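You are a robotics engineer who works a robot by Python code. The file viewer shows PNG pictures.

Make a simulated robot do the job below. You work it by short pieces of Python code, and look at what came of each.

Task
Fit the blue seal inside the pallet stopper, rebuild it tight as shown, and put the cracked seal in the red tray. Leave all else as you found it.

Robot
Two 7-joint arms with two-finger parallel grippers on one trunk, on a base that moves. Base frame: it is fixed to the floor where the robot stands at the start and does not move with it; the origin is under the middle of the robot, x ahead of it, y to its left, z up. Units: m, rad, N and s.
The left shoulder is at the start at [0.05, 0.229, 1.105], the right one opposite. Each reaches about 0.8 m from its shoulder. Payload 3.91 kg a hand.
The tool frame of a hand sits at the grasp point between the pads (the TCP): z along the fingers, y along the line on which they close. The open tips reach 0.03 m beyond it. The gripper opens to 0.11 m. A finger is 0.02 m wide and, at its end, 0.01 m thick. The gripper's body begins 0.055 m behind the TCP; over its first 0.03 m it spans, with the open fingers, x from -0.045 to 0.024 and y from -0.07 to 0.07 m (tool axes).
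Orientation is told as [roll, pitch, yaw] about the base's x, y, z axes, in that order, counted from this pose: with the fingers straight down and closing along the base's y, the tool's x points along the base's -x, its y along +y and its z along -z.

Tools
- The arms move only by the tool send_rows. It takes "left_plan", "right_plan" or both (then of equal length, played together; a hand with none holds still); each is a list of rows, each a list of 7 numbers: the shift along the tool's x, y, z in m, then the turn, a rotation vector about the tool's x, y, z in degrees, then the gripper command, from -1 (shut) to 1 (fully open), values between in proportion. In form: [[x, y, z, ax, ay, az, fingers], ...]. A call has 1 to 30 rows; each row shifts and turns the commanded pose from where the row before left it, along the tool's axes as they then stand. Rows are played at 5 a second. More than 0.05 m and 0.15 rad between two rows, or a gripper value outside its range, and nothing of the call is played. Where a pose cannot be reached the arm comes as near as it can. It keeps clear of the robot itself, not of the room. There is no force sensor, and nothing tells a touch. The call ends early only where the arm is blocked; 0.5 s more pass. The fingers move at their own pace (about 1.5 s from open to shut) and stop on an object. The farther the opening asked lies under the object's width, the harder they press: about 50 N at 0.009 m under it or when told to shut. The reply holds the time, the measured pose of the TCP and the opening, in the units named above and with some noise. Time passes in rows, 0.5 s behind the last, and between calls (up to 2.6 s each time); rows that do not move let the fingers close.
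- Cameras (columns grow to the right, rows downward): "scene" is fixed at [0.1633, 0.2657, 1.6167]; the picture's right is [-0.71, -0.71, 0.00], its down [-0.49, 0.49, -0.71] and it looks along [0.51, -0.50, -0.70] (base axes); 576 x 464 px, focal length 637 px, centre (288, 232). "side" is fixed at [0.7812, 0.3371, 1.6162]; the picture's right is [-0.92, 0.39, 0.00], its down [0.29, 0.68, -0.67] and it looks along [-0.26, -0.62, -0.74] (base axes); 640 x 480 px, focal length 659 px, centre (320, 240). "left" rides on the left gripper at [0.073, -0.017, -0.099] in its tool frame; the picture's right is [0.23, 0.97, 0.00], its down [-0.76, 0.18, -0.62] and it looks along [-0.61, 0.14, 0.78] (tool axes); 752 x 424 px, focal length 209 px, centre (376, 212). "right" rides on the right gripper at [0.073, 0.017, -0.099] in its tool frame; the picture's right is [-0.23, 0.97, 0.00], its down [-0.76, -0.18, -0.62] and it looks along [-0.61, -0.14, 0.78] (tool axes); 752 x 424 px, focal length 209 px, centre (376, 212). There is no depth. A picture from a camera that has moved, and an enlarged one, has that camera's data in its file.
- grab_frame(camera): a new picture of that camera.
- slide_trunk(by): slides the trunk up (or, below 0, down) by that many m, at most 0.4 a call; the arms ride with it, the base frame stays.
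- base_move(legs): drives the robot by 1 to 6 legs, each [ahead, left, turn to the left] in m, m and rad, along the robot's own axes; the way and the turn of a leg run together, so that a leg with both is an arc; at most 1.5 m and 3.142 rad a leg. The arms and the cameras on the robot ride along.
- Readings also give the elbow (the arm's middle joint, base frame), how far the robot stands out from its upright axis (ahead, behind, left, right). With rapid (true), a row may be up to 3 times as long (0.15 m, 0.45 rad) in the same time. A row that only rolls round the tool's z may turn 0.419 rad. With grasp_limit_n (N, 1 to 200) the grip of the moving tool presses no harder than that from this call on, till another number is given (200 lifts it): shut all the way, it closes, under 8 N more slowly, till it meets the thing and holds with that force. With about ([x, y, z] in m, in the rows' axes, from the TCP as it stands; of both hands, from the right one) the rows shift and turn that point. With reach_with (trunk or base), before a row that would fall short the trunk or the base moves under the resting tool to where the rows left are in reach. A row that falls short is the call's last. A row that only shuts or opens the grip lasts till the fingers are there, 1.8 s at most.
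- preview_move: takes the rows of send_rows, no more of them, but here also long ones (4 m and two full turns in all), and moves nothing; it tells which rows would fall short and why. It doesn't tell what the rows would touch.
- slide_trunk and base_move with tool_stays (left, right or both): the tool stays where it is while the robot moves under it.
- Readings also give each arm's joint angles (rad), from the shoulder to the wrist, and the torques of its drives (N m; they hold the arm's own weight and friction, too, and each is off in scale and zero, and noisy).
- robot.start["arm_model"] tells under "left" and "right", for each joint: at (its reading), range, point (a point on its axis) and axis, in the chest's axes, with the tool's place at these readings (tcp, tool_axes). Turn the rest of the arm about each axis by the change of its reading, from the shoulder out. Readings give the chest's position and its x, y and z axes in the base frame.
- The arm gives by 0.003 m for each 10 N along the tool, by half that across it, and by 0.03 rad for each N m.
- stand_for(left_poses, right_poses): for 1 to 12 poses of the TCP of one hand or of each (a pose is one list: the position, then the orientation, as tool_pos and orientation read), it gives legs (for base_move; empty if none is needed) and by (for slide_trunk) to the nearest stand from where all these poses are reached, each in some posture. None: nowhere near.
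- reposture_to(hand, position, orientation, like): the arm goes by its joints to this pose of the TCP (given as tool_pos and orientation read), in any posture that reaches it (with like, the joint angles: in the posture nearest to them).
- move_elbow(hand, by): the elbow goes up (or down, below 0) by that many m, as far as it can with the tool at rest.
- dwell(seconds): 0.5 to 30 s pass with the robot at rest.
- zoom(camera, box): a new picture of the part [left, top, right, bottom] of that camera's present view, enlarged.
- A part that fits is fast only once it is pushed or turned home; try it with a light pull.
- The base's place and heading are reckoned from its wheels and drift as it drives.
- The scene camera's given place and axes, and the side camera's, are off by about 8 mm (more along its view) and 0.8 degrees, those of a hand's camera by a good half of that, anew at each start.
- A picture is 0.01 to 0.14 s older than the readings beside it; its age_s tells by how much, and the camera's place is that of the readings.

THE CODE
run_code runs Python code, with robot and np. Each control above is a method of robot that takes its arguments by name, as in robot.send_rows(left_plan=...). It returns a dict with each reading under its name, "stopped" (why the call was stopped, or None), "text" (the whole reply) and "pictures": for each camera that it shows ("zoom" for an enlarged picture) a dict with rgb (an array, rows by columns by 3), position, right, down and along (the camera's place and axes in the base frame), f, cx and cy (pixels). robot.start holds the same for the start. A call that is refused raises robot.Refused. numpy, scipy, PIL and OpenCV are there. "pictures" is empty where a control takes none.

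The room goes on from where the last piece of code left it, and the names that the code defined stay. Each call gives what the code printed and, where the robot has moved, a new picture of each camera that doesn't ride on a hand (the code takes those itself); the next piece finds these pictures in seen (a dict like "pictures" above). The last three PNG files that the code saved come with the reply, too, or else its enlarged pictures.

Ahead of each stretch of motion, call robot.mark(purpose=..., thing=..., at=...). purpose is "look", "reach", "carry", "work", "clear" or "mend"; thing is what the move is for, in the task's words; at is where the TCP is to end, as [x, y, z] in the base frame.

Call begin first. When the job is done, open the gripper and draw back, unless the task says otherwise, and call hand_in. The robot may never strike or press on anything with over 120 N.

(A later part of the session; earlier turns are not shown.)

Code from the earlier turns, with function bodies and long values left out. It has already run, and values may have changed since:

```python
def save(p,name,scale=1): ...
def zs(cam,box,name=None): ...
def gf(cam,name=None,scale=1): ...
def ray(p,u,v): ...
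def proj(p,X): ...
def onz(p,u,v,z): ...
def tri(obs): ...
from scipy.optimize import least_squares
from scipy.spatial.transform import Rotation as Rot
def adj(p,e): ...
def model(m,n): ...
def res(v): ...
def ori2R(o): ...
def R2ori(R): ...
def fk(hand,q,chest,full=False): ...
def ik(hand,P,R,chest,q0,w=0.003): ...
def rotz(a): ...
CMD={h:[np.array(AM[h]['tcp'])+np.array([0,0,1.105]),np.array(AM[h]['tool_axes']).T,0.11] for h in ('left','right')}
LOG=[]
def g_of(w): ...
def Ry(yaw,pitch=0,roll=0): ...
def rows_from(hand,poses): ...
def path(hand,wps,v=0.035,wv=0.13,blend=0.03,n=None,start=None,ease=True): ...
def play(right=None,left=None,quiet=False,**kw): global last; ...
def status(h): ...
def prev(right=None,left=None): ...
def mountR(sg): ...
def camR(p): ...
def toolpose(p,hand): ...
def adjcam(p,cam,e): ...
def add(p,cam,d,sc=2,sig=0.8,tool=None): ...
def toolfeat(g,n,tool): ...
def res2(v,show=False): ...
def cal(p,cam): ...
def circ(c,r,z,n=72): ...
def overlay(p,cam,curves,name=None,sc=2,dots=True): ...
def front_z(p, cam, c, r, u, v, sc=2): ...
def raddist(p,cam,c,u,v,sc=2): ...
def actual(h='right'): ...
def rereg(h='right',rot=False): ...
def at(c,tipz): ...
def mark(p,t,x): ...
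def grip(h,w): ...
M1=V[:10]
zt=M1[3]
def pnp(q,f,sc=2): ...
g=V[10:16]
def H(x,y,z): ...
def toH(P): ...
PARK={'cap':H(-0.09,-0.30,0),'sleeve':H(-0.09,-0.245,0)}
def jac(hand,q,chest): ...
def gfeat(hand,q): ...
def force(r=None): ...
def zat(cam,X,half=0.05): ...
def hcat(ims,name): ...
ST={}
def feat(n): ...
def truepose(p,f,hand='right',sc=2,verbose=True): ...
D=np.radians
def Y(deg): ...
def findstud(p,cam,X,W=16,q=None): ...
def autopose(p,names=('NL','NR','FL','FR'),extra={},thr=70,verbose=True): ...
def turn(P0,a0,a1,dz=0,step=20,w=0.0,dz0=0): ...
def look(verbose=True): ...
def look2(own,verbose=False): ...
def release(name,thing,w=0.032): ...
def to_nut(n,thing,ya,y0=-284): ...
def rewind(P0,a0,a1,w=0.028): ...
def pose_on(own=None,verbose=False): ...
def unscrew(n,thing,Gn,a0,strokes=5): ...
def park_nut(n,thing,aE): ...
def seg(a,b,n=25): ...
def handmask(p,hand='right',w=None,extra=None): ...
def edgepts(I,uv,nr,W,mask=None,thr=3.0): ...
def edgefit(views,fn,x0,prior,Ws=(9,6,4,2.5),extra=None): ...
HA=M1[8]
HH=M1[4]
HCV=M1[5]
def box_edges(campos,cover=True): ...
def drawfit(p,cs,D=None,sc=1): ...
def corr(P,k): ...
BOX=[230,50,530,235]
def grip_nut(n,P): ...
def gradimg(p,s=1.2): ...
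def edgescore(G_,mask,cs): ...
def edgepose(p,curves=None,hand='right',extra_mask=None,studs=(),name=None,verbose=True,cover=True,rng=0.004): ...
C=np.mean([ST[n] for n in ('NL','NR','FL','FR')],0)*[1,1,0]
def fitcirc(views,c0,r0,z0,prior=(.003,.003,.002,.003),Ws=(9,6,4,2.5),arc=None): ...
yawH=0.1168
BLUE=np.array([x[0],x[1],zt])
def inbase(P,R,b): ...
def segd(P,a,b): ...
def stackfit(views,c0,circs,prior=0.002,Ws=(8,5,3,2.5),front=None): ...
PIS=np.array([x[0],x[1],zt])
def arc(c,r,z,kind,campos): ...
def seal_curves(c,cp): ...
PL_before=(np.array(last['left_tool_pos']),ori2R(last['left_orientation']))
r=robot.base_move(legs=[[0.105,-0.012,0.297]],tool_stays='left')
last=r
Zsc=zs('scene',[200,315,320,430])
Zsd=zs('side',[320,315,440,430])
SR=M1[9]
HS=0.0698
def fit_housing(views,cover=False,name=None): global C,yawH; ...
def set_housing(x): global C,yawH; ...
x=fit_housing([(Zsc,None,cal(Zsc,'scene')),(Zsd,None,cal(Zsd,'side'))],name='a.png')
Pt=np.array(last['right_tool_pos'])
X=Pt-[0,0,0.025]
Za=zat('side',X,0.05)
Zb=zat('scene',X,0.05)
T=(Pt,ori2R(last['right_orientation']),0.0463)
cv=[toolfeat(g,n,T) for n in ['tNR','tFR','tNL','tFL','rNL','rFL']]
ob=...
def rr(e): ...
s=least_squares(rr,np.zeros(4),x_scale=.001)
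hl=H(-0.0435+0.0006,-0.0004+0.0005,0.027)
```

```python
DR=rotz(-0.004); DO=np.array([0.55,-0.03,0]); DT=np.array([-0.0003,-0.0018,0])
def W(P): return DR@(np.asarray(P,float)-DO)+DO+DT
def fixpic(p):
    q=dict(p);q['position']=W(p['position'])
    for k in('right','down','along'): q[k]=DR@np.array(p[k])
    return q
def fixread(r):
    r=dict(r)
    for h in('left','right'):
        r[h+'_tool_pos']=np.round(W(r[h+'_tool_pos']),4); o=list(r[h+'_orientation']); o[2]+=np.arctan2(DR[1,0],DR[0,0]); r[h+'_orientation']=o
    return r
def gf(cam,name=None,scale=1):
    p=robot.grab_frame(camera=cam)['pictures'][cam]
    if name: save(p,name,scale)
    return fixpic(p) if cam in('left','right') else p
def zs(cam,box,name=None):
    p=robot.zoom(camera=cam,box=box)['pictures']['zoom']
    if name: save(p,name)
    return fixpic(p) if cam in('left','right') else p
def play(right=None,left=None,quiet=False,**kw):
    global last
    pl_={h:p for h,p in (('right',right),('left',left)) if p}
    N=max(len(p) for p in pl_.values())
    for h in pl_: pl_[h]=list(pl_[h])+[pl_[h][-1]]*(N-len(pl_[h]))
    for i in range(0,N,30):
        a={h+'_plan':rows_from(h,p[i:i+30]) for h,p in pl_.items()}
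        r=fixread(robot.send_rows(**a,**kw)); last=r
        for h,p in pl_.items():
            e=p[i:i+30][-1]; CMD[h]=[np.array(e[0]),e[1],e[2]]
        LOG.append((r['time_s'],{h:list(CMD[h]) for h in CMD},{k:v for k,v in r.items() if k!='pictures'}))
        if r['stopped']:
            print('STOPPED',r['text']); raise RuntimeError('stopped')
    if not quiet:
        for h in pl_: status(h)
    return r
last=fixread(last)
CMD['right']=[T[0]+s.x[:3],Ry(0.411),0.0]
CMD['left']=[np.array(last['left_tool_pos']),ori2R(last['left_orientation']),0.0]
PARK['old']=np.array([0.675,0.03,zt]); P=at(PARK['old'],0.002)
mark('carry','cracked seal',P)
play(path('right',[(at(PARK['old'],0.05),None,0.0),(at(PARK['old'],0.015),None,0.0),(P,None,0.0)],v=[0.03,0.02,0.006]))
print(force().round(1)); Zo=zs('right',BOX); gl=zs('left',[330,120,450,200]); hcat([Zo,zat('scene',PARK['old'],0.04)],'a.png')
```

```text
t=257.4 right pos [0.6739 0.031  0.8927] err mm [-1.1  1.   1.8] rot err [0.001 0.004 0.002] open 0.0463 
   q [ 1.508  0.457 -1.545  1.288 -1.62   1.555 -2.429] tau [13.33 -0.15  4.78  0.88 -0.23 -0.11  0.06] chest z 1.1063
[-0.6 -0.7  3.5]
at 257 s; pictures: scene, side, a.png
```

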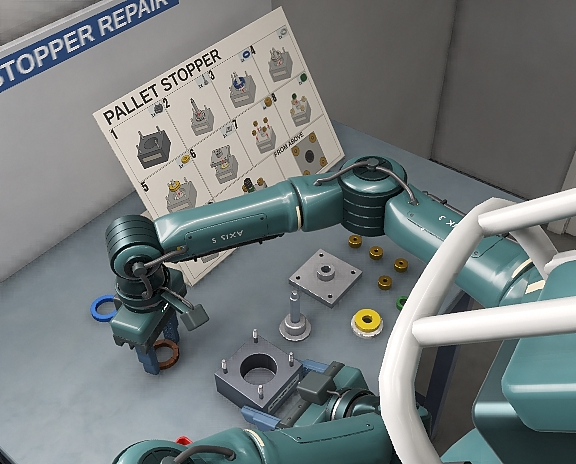

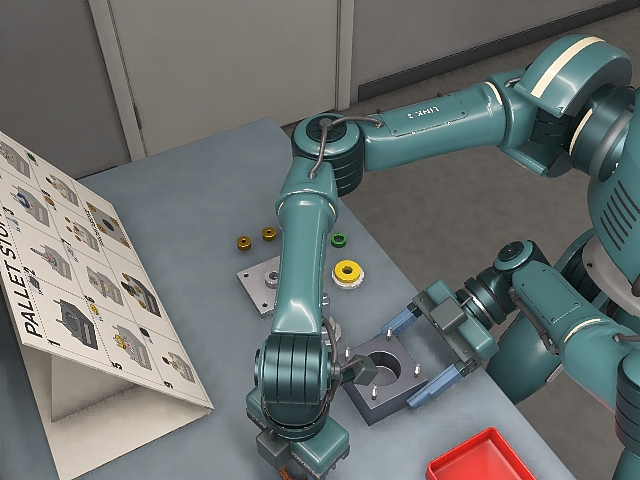

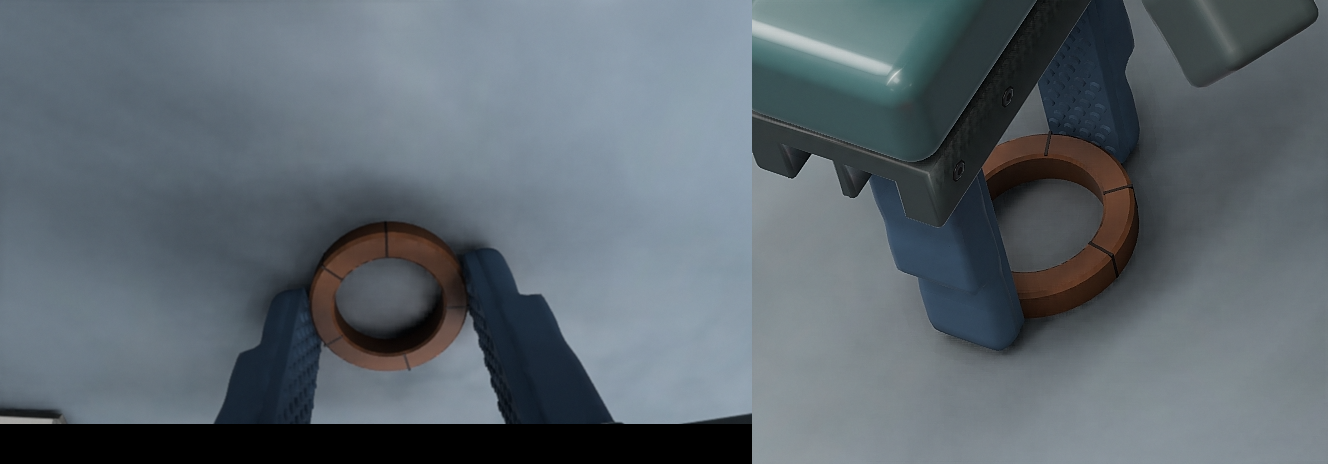

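```python
release('old','cracked seal',w=0.058)
Pc=CMD['right'][0].copy()
Rb=Ry(0.38,-D(15))
def tipat(c,h,R): return np.array([c[0],c[1],zt+h])-0.03*R[:,2]
fw=np.array([np.cos(0.38),np.sin(0.38),0])
Gb=tipat(BLUE+0.001*fw,0.0038,Rb)
p=path('right',[(Pc+[0,0,0.035],None,0.058),(Gb+[-0.03,0,0.045],Ry(0.38,-D(13)),0.06),(Gb+[0,0,0.016],Rb,0.06)],v=[0.02,0.03,0.018],blend=0.02)
print(prev(p+[(Gb,Rb,0.06)]))
mark('reach','blue seal',Gb)
play(p)
Zr=zs('right',BOX);cp=Zr['position']
def ring_curves(c,cp,z0=0.0,h=0.0096): return [arc(c,.0236,zt+z0+h-.001,'wide',cp),arc(c,.0236,zt+z0+.0008,'front',cp),arc(c,.0166,zt+z0+h-.0005,'all',cp),arc(c,.0166,zt+z0+.0005,'back',cp)]
P,R=edgepose(Zr,curves=ring_curves(BLUE,cp),name='a.png',rng=0.006)
```

```text
every row is in reach
t=260.3 right pos [0.7956 0.0372 0.9075] err mm [-1.4 -0.  -0.2] rot err [-0.002  0.008  0.003] open 0.0595 
   q [ 1.527  0.297 -1.52   0.803 -1.73   1.335 -2.714] tau [16.57 -0.54  4.13  0.4  -0.14 -0.29 -0.05] chest z 1.1063
true [0.7951 0.0371 0.9082] true-CMD [-1.9 -0.1  0.5] true-read [-0.5 -0.1  0.7] rot [-0.001  0.007  0.003] inl (185, 198) []
at 260 s; pictures: scene, side, a.png
```

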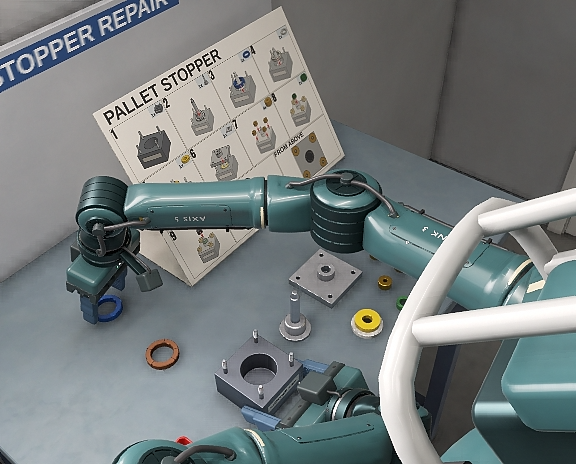

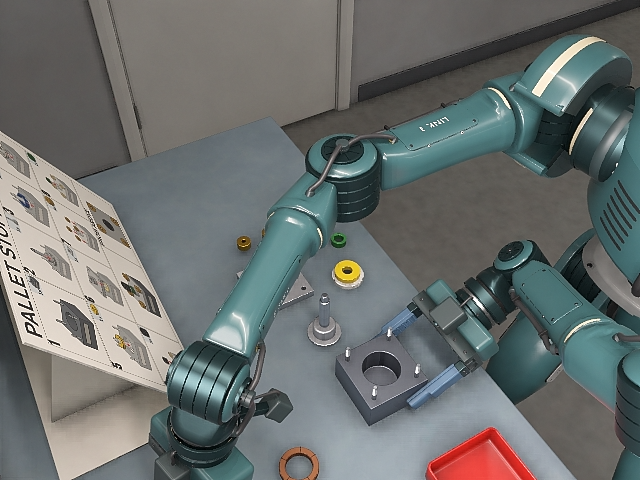

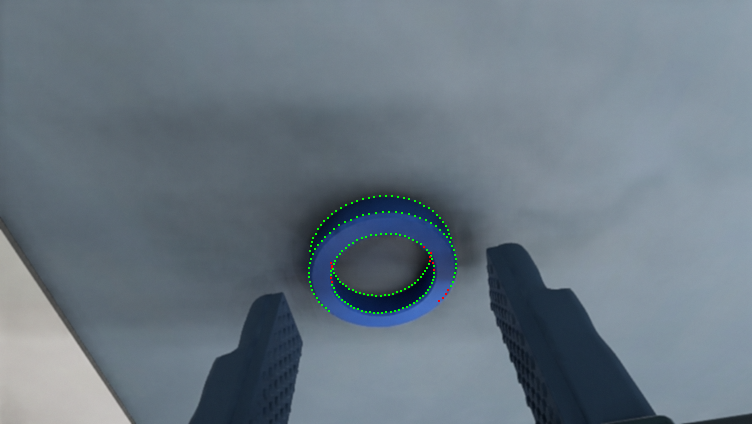

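```python
corr(P,0.6)
play(path('right',[(Gb,None,0.054)],v=0.007),quiet=True)
Zr=zs('right',BOX);cp=Zr['position'];P,R=edgepose(Zr,curves=ring_curves(BLUE,cp)); print(force().round(1))
assert np.abs(P-Gb).max()<0.002
corr(P,0.6)
play([(Gb,Rb,0.051),(Gb,Rb,0.0)])
Zr=zs('right',BOX);cp=Zr['position'];P,R=edgepose(Zr,curves=ring_curves(BLUE,cp),name='a.png')
offB=R.T@(BLUE-P); upB=R.T@np.array([0,0,1.]); print('ring bottom centre in tool',offB,upB); Zblue=Zr
def hold_at(c,h,off,R): return np.array([c[0],c[1],zt+h])-R@off
Pf=hold_at(PIS,0.0066,offB,Rb)
mark('carry','blue seal',Pf)
play(path('right',[(Gb+[-0.01,0,0.04],None,0.0),(hold_at(PIS,0.11,offB,Rb)+[0.07,0.05,0],None,0.0),(hold_at(PIS,0.108,offB,Rb),None,0.0),(hold_at(PIS,0.06,offB,Rb),None,0.0),(hold_at(PIS,0.034,offB,Rb),None,0.0)],v=[0.02,0.038,0.025,0.018,0.012],blend=0.016))
Zr=zs('right',BOX);Zl=zs('left',[165,115,290,225]);hcat([Zr,Zl],'b.png')
Za=zat('side',PIS+[0,0,.025],0.04);Zb=zat('scene',PIS+[0,0,.025],0.04); hcat([Za,Zb],'c.png')
```

```text
true [0.7962 0.0378 0.8925] true-CMD [-0.8  0.6  0.8] true-read [-0.8 -0.9 -0.7] rot [0.001 0.006 0.002] inl (164, 191) []
[-4.3 -1.5  2.6]
t=262.6 right pos [0.797  0.0379 0.8919] err mm [-0.   0.7  0.2] rot err [-0.001  0.005  0.   ] open 0.0464 
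   q [ 1.501  0.291 -1.527  0.791 -1.738  1.304 -2.716] tau [16.61 -0.4   3.9   1.   -0.16 -0.25 -0.01] chest z 1.1063
true [0.7964 0.0369 0.8921] true-CMD [-0.6 -0.3  0.4] true-read [-0.6 -1.   0.2] rot [0.    0.005 0.001] inl (150, 170) []
ring bottom centre in tool [0.0012 0.     0.034 ] [-0.2545  0.0019 -0.9671]
t=266.3 right pos [ 0.5645 -0.1416  0.9262] err mm [ 0.1 -2.4  0.2] rot err [-0.001  0.005  0.   ] open 0.0464 
   q [ 1.534  1.243 -1.517  2.232 -1.768  1.433 -2.229] tau [ 7.92  0.72  5.42  0.91 -0.27 -0.29  0.  ] chest z 1.1062
at 266 s; pictures: scene, side, a.png, b.png, c.png
```

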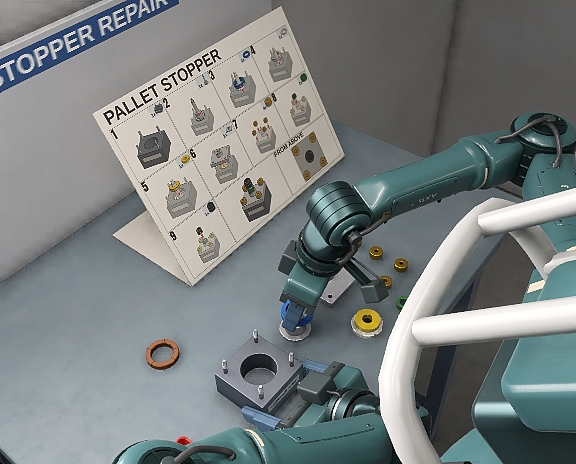

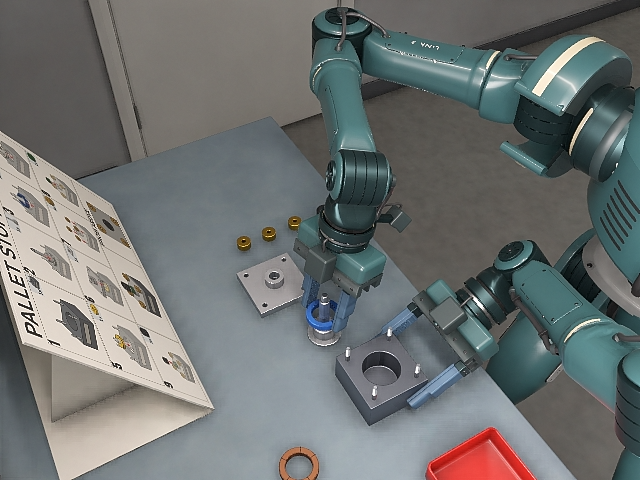

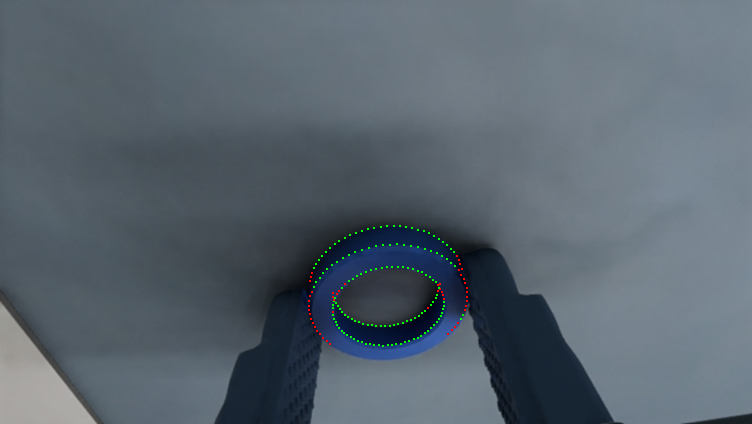

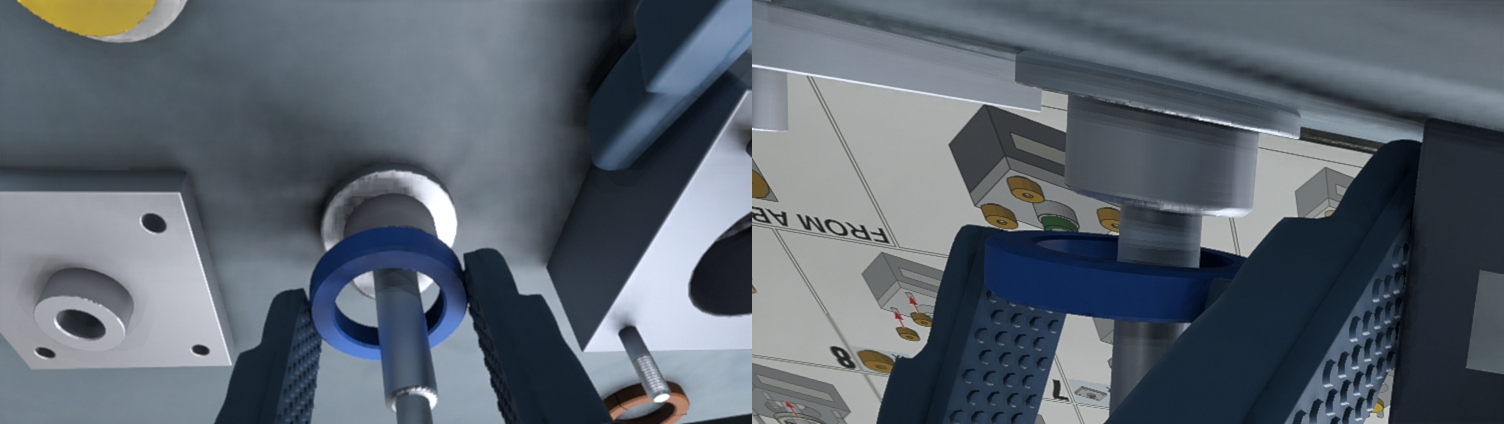

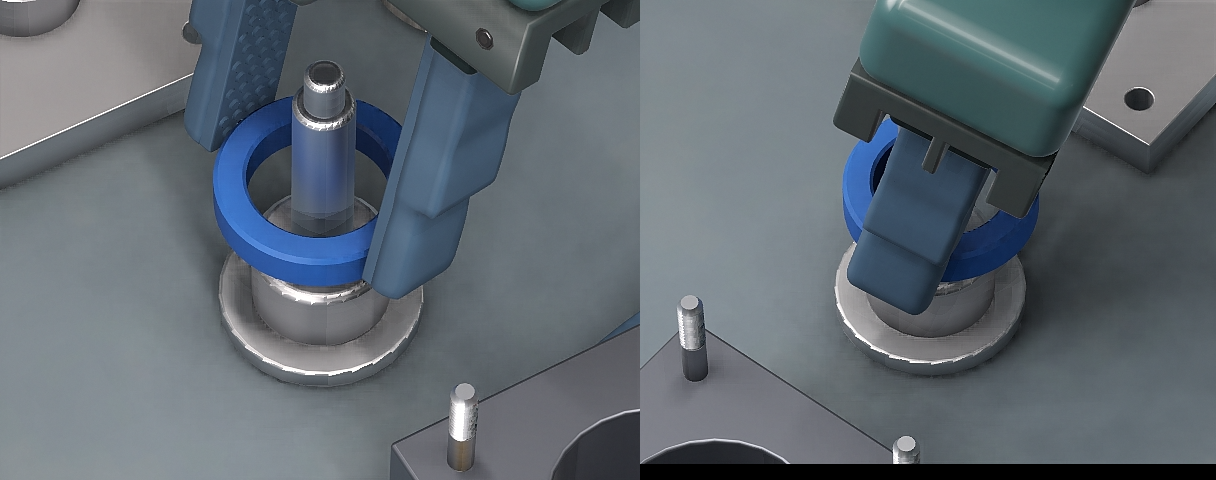

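```python
vw=[(Za,None,cal(Za,'side')),(Zb,None,cal(Zb,'scene'))]
x,inl,ims=stackfit(vw,PIS,[(0.0236,0.0008,'front'),(0.0158,0.0066,'front'),(0.0236,0.0056,'front')],prior=0.001,Ws=(5,3,2.5)); print('piston',x,inl)
xr,inl,ims2=stackfit(vw,PIS+[0.001,-0.0035,0],[(0.0236,0.0348,'front'),(0.0236,0.0426,'all'),(0.0166,0.0431,'all')],prior=0.003); print('ring',xr,inl)
hcat(ims,'a.png');hcat(ims2,'b.png')
cp=Zr['position']
def ringbox(off,r=0.025): return [[(off[0]-r,off[0]+r),(-r,r),(off[2]-0.012,off[2]+0.004)]]
def pis_curves(c,cp): return [arc(c,.0236,zt+.0056,'front',cp),arc(c,.0158,zt+.0066,'front',cp)]
P,R=edgepose(Zr,curves=pis_curves(PIS,cp)+box_edges(cp,False),name='c.png',rng=0.005); print('ring by hand cam',P+R@offB)
```

```text
piston [ 0.5711 -0.1356  0.0002] (146, 211)
ring [ 0.5704 -0.1392  0.0007] (183, 249)
true [ 0.5642 -0.1424  0.9261] true-CMD [-0.1 -3.2  0. ] true-read [-0.3 -0.8 -0.1] rot [-0.001  0.006  0.001] inl (76, 126) []
ring by hand cam [ 0.5711 -0.1396  0.8929]
at 266 s; pictures: a.png, b.png, c.png
```

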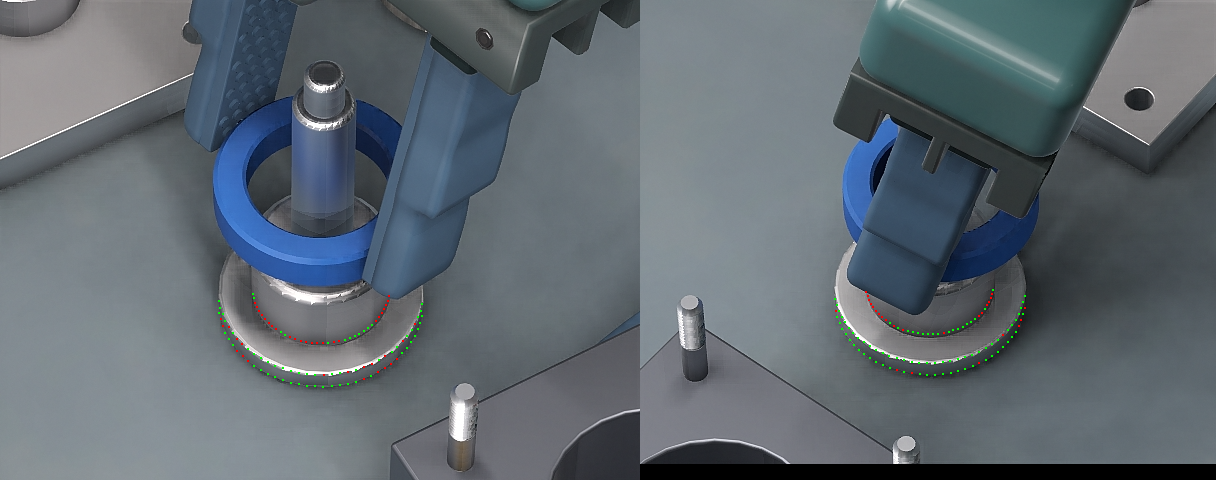

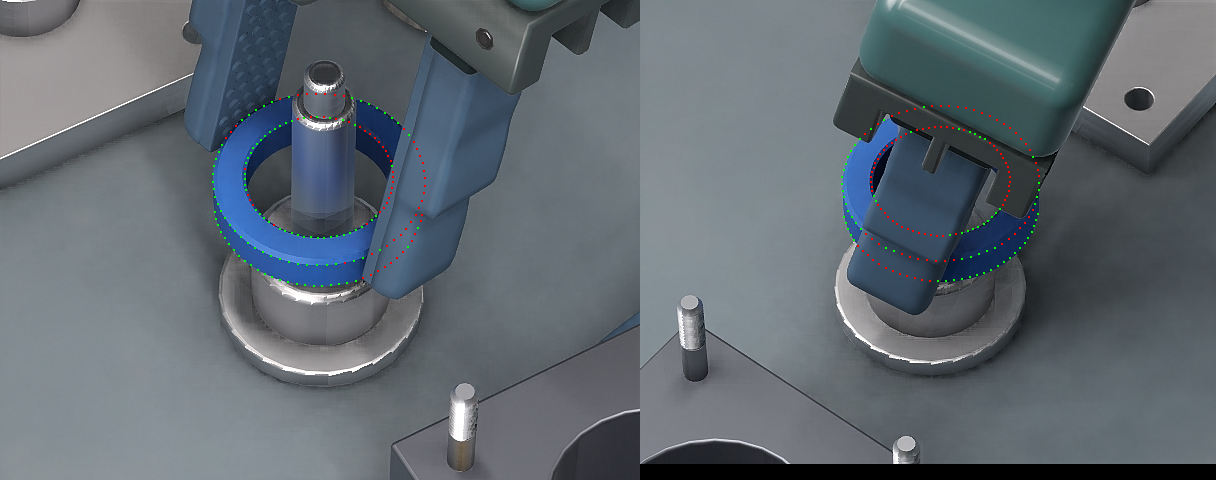

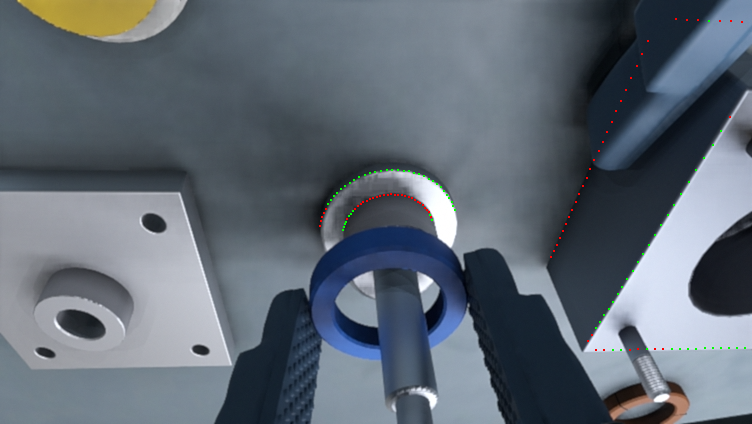

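```python
PIS=np.array([0.5712,-0.1358,zt])
ringpos=np.array([0.5706,-0.1393,zt+0.0345]); CMD['right'][0]=ringpos-Rb@offB
play([(hold_at(PIS,h,offB,Rb)-d,Rb,0.0) for h,d in ((0.0315,np.array([.0002,.001,0])),(0.028,0))],quiet=True)
Za=zat('side',PIS+[0,0,.025],0.04);Zb=zat('scene',PIS+[0,0,.025],0.04);vw=[(Za,None,cal(Za,'side')),(Zb,None,cal(Zb,'scene'))]
xr,inl,ims2=stackfit(vw,PIS,[(0.0236,0.0288,'front'),(0.0236,0.0366,'all'),(0.0166,0.0371,'all')],prior=0.002); print('ring',xr,inl,(xr[:2]-PIS[:2])*1000)
assert np.abs(xr[:2]-PIS[:2]).max()<0.0016
CMD['right'][0][:2]+=0.7*(xr[:2]-PIS[:2]); CMD['right'][0][2]+=0.7*xr[2]
f0=force()
mark('work','blue seal',hold_at(PIS,0.0066,offB,Rb))
play([(hold_at(PIS,h,offB,Rb),Rb,0.0) for h in (0.0255,0.0225,0.019,0.015)]); print(f0,force())
hcat([zs('right',BOX),zs('left',[165,115,290,225])],'a.png')
```

```text
ring [ 0.5714 -0.1353  0.    ] (154, 243) [0.2005 0.4665]
t=268.1 right pos [ 0.5651 -0.1375  0.907 ] err mm [ 0.9  1.1 -0. ] rot err [-0.001  0.005  0.   ] open 0.0464 
   q [ 1.491  1.227 -1.539  2.224 -1.824  1.395 -2.211] tau [ 7.9   0.85  5.37  0.88 -0.29 -0.28  0.03] chest z 1.1061
[-2.238  -1.1831  1.2428] [ 0.4955  0.4923 -0.7475]
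at 268 s; pictures: scene, side, a.png
```

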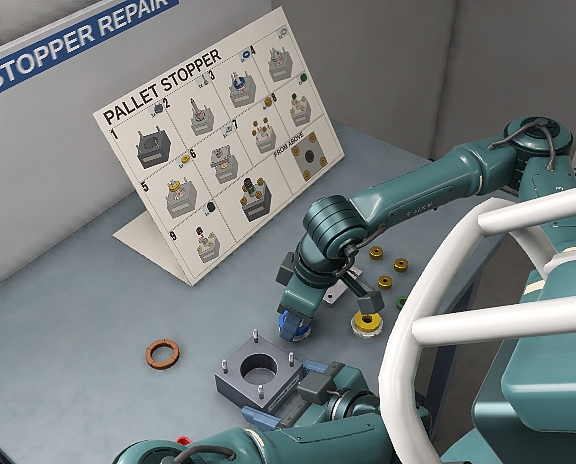

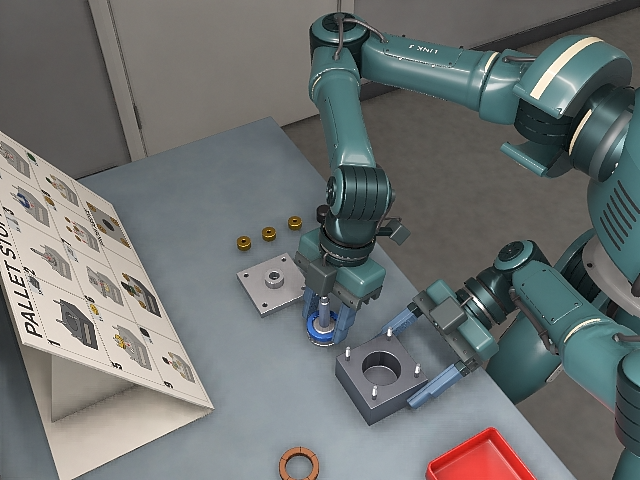

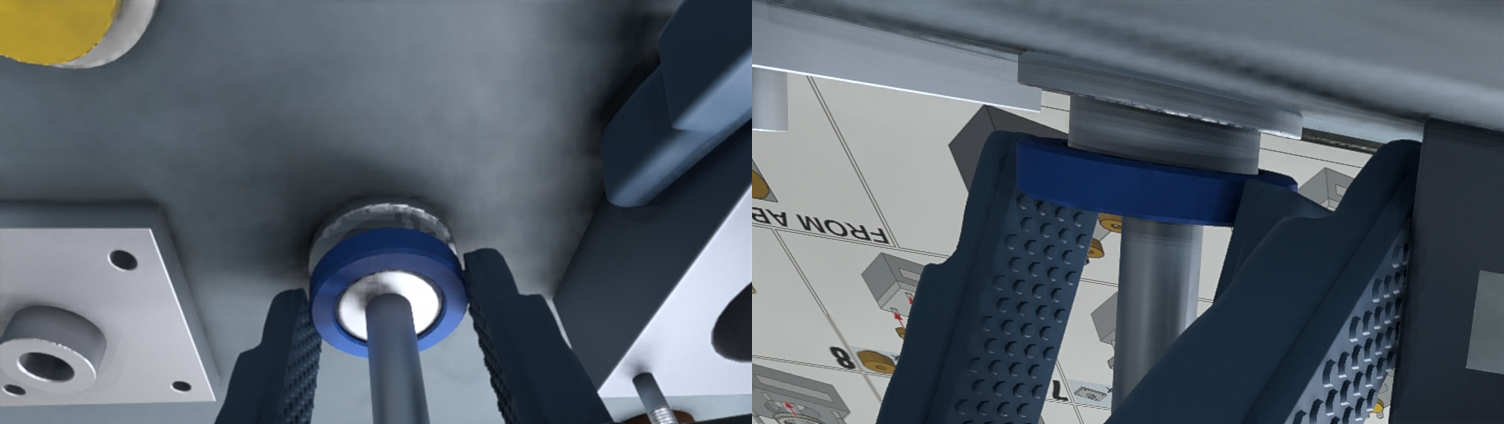

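```python
play([(hold_at(PIS,h,offB,Rb),Rb,0.0) for h in (0.011,0.008,0.0062,0.005)]); print(force())
Zl0=zs('left',[165,115,290,225])
Zw=zat('side',PARK['white']+[0,0,.01],0.04);Zw2=zat('scene',PARK['white']+[0,0,.01],0.04)
vw=[(Zw,None,cal(Zw,'side')),(Zw2,None,cal(Zw2,'scene'))]
xw,inl,ims=stackfit(vw,PARK['white'],[(0.0236,0.0006,'front'),(0.0236,0.0068,'front')],prior=0.002); print('white',xw,inl)
xy,inl,ims2=stackfit(vw,PARK['white'],[(0.0188,0.0156,'all'),(0.0188,0.008,'front'),(0.0081,0.0156,'all')],prior=0.002); print('yellow',xy,inl)
hcat([Zl0,ims[0],ims2[1]],'a.png')
```

```text
t=269.1 right pos [ 0.5655 -0.1366  0.8976] err mm [1.3 2.  0.6] rot err [-0.001  0.003  0.002] open 0.0464 
   q [ 1.47   1.227 -1.55   2.224 -1.85   1.374 -2.206] tau [ 6.5   0.71  4.16  0.9  -0.16 -0.36 -0.11] chest z 1.1062
[-0.2684 -0.2256  3.6403]
white [ 0.4996 -0.2146 -0.0003] (78, 81)
yellow [ 0.4993 -0.2138  0.002 ] (118, 188)
at 269 s; pictures: scene, side, a.png
```

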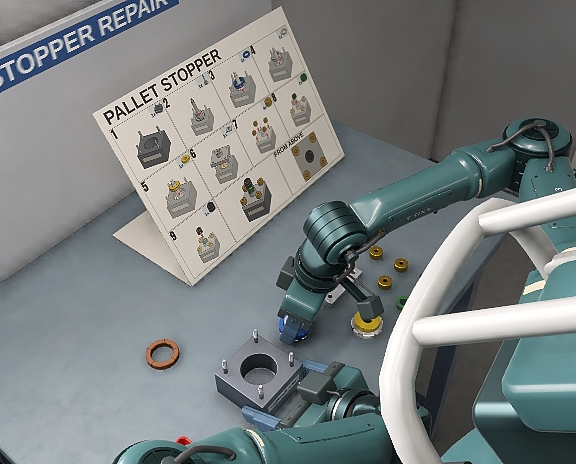

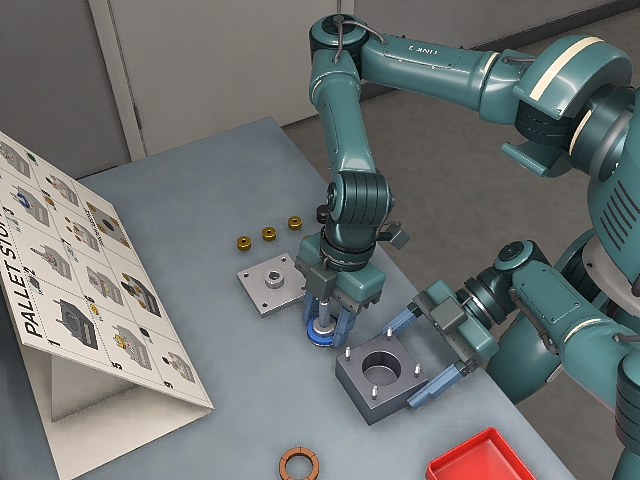

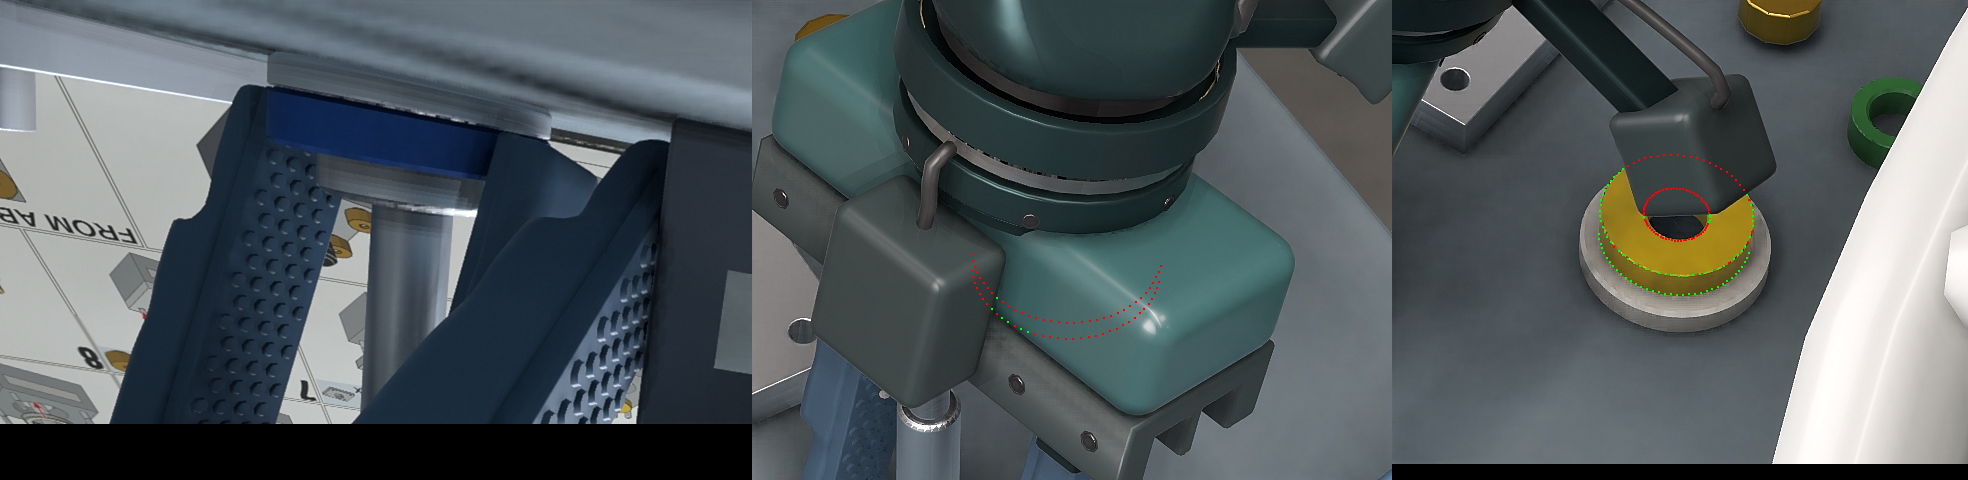

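```python
release('blue','blue seal',w=0.058)
Pc=CMD['right'][0].copy(); WH=np.array([0.4995,-0.2146,zt])
Gw=at(WH,0.0016)
p=path('right',[(Pc+[-0.004,-0.002,0.05],None,0.058),(at(PIS,0.10)+[-0.028,-0.012,0],Ry(0.3,-D(8)),0.058),(at(WH,0.07),Y(0),0.058),(at(WH,0.022),Y(0),0.058)],v=[0.022,0.025,0.028,0.018],blend=0.015)
print(prev(p+[(Gw,Y(0),0.058)]))
mark('reach','white ring with yellow washer',Gw)
play(p)
Zr=zs('right',BOX);cp=Zr['position']
def white_curves(c,cp,z0=0): return [arc(c,.0236,zt+z0+.0066,'wide',cp),arc(c,.0236,zt+z0+.0007,'front',cp)]
def yellow_curves(c,cp,z0=0.0078): return [arc(c,.0188,zt+z0+.0076,'all',cp),arc(c,.0081,zt+z0+.0076,'all',cp),arc(c,.0081,zt+z0+.0003,'back',cp)]
P,R=edgepose(Zr,curves=white_curves(WH,cp),name='a.png');P2,R2=edgepose(Zr,curves=yellow_curves(WH,cp),name='b.png')
Za=zat('side',PIS+[0,0,.025],0.04);Zb=zat('scene',PIS+[0,0,.025],0.04); hcat([Za,Zb],'c.png')
```

```text
every row is in reach
t=272.4 right pos [ 0.4996 -0.2133  0.9104] err mm [ 0.1  1.3 -0.5] rot err [-0.002  0.005  0.007] open 0.0583 
   q [ 1.468  1.459 -1.503  2.311 -1.599  1.555 -2.114] tau [ 5.67  1.07  4.63  1.13 -0.07 -0.14  0.03] chest z 1.1088
true [ 0.5006 -0.214   0.9089] true-CMD [ 1.1  0.6 -2. ] true-read [ 1.  -0.7 -1.5] rot [-0.001  0.004  0.006] inl (82, 90) []
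true [ 0.4996 -0.2134  0.9089] true-CMD [ 0.1  1.2 -2. ] true-read [-0.  -0.1 -1.5] rot [-0.001  0.004  0.006] inl (101, 159) []
at 272 s; pictures: scene, side, a.png, b.png, c.png
```

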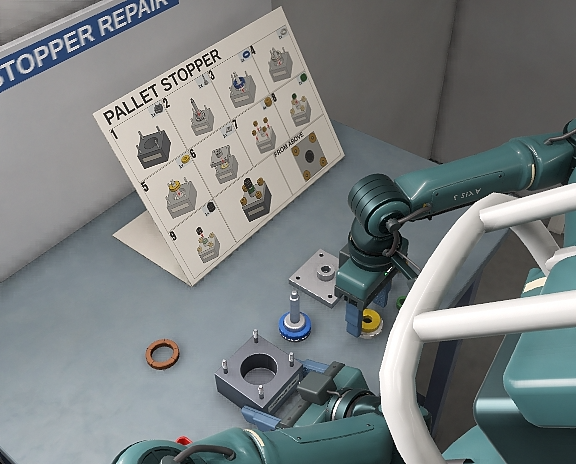

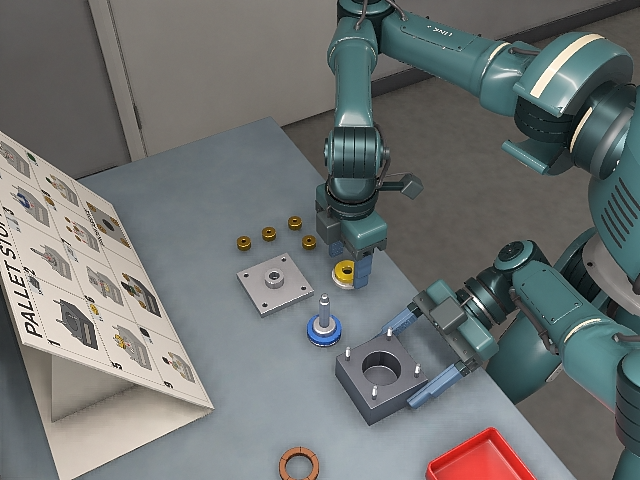

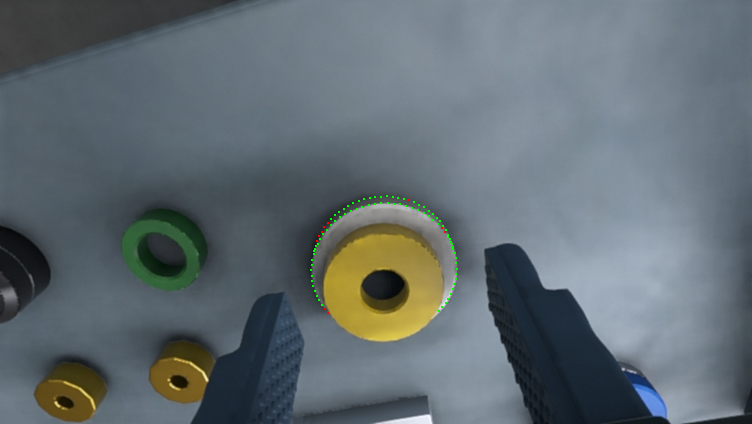

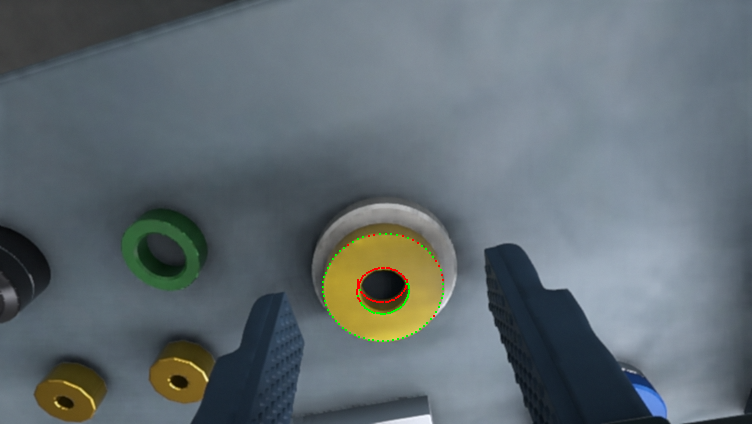

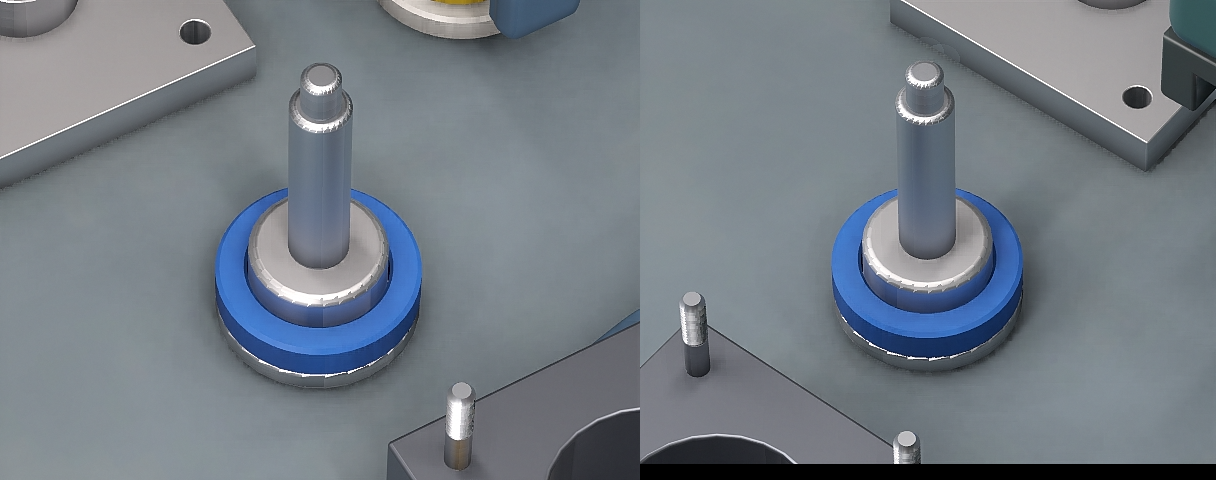

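```python
X,e=tri([(cal(Zb,'scene'),284.5,72),(cal(Za,'side'),321,74.5)]); print('rod top',X,e); PIS=np.array([X[0],X[1],zt])
def corrR(err,k=0.8): CMD['right'][1]=Rot.from_rotvec(np.array(err)*k).as_matrix()@CMD['right'][1]
corr(P,0.7); corrR([-0.001,0.005,0.003])
play(path('right',[(Gw,Y(0),0.054)],v=0.007),quiet=True)
Zr=zs('right',BOX);cp=Zr['position'];P,R=edgepose(Zr,curves=white_curves(WH,cp)); print(force().round(1))
assert np.abs(P-Gw).max()<0.002
corr(P,0.6)
play([(Gw,Y(0),0.051),(Gw,Y(0),0.0)])
Zr=zs('right',BOX);cp=Zr['position'];P,R=edgepose(Zr,curves=white_curves(WH,cp));offW=R.T@(WH-P)
P2,R2=edgepose(Zr,curves=yellow_curves(WH,cp));offY=R2.T@(WH-P2); print(offW,offY)
offM=0.4*offW+0.6*offY; offM[2]=offW[2]
mark('carry','white ring with yellow washer',hold_at(PIS,0.016,offW,Y(0)))
play(path('right',[(Gw+[0,0,0.05],None,0.0),(hold_at(PIS,0.104,offM,Y(0))+[-0.045,-0.05,0],None,0.0),(hold_at(PIS,0.102,offM,Y(0)),None,0.0),(hold_at(PIS,0.088,offM,Y(0)),None,0.0)],v=[0.018,0.022,0.02,0.008],blend=0.012))
Zr=zs('right',BOX);Za=zat('side',PIS+[0,0,.06],0.05);Zb=zat('scene',PIS+[0,0,.06],0.05); hcat([Za,Zb],'c.png')
cp=Zr['position']
def blue_curves(c,cp): return [arc(c,.0236,zt+.015,'all',cp),arc(c,.0158,zt+.016,'front',cp)]
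P,R=edgepose(Zr,curves=blue_curves(PIS,cp)+box_edges(cp,False),extra_mask=ringbox(offW,0.02),name='a.png'); print('mid',(P+R@offM-PIS)*1000)
```

```text
rod top [ 0.5713 -0.1353  0.945 ] [0.0001 0.0001]
true [ 0.4997 -0.2142  0.8914] true-CMD [0.2 0.4 0.9] true-read [ 0.9 -0.8 -0.5] rot [ 0.     0.004 -0.003] inl (80, 87) []
[ 1.7  0.3 -2.2]
t=274.8 right pos [ 0.4987 -0.2132  0.8915] err mm [-0.8  1.4  1. ] rot err [-0.     0.004 -0.002] open 0.0462 
   q [ 1.426  1.459 -1.529  2.311 -1.648  1.508 -2.105] tau [ 5.4   0.86  4.84  0.84 -0.08 -0.04  0.02] chest z 1.1088
true [ 0.4997 -0.2147  0.8903] true-CMD [ 0.2 -0.1 -0.2] true-read [ 1.  -1.5 -1.2] rot [ 0.     0.004 -0.003] inl (62, 64) []
true [ 0.4986 -0.2138  0.8903] true-CMD [-0.9  0.8 -0.2] true-read [-0.1 -0.6 -1.2] rot [ 0.     0.004 -0.003] inl (105, 145) []
[0.0001 0.0001 0.0314] [-0.0009 -0.0009  0.0314]
t=277.9 right pos [ 0.5703 -0.1345  0.9795] err mm [-0.4  0.3  1.2] rot err [-0.     0.004 -0.002] open 0.0462 
   q [ 1.669  1.077 -1.477  1.993 -1.45   1.717 -2.032] tau [ 9.42 -1.05  5.41 -0.12 -0.08 -0.06 -0.07] chest z 1.1061
true [ 0.5709 -0.135   0.982 ] true-CMD [ 0.2 -0.2  3.7] true-read [ 0.6 -0.5  2.5] rot [-0.     0.004 -0.001] inl (112, 143) []
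mid [ 0.0387 -0.1881 91.7059]
at 278 s; pictures: scene, side, c.png, a.png
```

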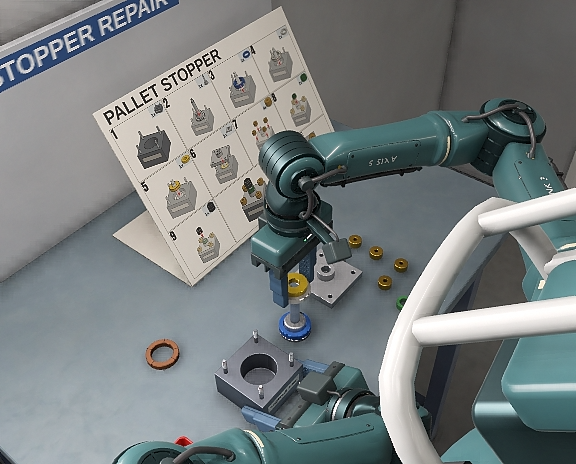

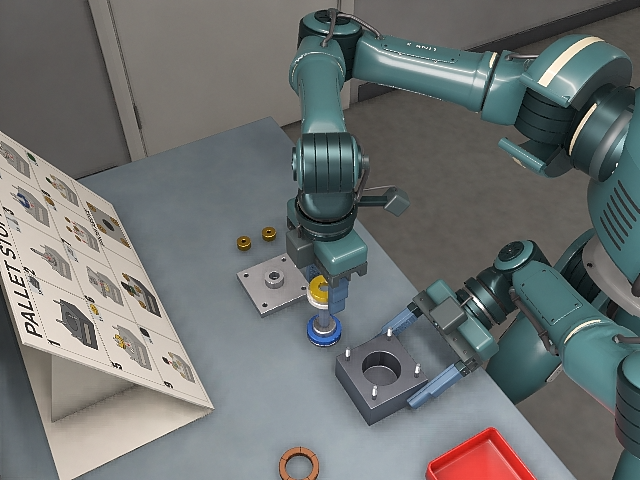

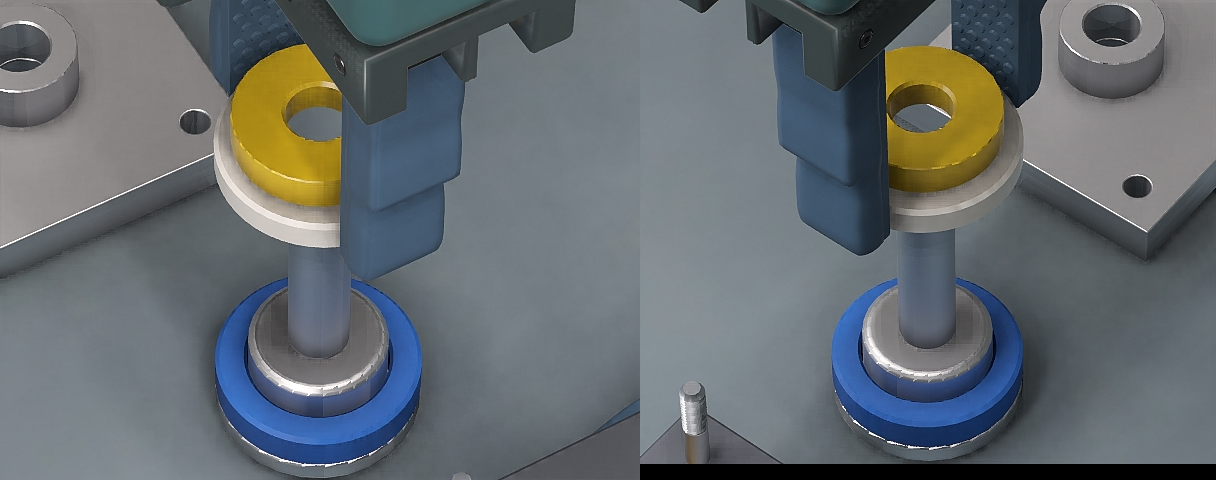

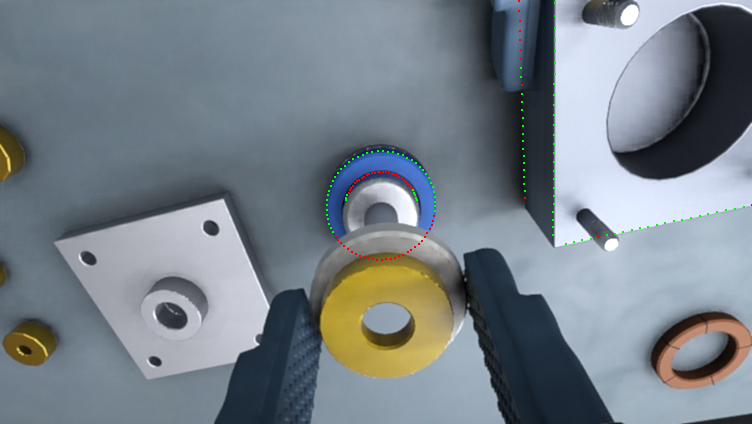

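```python
vw=[(Za,None,cal(Za,'side')),(Zb,None,cal(Zb,'scene'))]
xw,inl,ims=stackfit(vw,PIS,[(0.0236,0.0896,'front'),(0.0236,0.0956,'front')],prior=0.0015,Ws=(6,4,2.5)); print('white',(xw-[PIS[0],PIS[1],0])*1000,inl)
xy,inl,ims2=stackfit(vw,PIS,[(0.0188,0.1044,'all'),(0.0188,0.097,'front'),(0.0081,0.1044,'all')],prior=0.0015,Ws=(6,4,2.5)); print('yellow',(xy-[PIS[0],PIS[1],0])*1000,inl)
d=0.4*xw[:2]+0.6*xy[:2]-PIS[:2]; assert np.abs(d).max()<0.002
CMD['right'][0][:2]+=0.6*d; CMD['right'][0][2]+=0.001
mark('work','white ring with yellow washer',hold_at(PIS,0.016,offW,Y(0)))
play([(hold_at(PIS,h,offM,Y(0)),Y(0),0.0) for h in (0.085,0.080,0.075,0.071,0.067,0.062)]+[(hold_at(PIS,h,offW,Y(0)),Y(0),0.0) for h in (0.052,0.041,0.032,0.028)]);print(force())
Za=zat('side',PIS+[0,0,.025],0.04);Zb=zat('scene',PIS+[0,0,.025],0.04);vw=[(Za,None,cal(Za,'side')),(Zb,None,cal(Zb,'scene'))]
xw,inl,ims=stackfit(vw,PIS,[(0.0236,0.0286,'front'),(0.0236,0.0346,'front')],prior=0.0015,Ws=(6,4,2.5)); print('white',(xw-[PIS[0],PIS[1],0])*1000,inl)
xb,inl,ims2=stackfit(vw,PIS,[(0.0236,0.0008,'front'),(0.0236,0.0072,'front')],prior=0.001,Ws=(5,3,2.5)); print('piston',(xb-[PIS[0],PIS[1],0])*1000,inl)
hcat(ims,'a.png');hcat([zs('right',BOX),zs('left',[165,115,290,225])],'b.png')
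```

```text
white [-0.1213  0.9836 -0.195 ] (91, 100)
yellow [0.566  0.0306 0.4404] (198, 274)
t=280.1 right pos [ 0.5717 -0.1338  0.9181] err mm [ 0.3  1.6 -0.2] rot err [-0.     0.004 -0.002] open 0.0462 
   q [ 1.543  1.089 -1.531  2.012 -1.573  1.592 -2.035] tau [ 9.64 -0.15  5.54  0.52 -0.1  -0.11  0.03] chest z 1.1061
[-1.2169 -0.7666 -0.0719]
white [ 0.7306  0.7728 -0.5282] (87, 101)
piston [-0.003   0.1057 -0.3419] (88, 133)
at 280 s; pictures: scene, side, a.png, b.png
```

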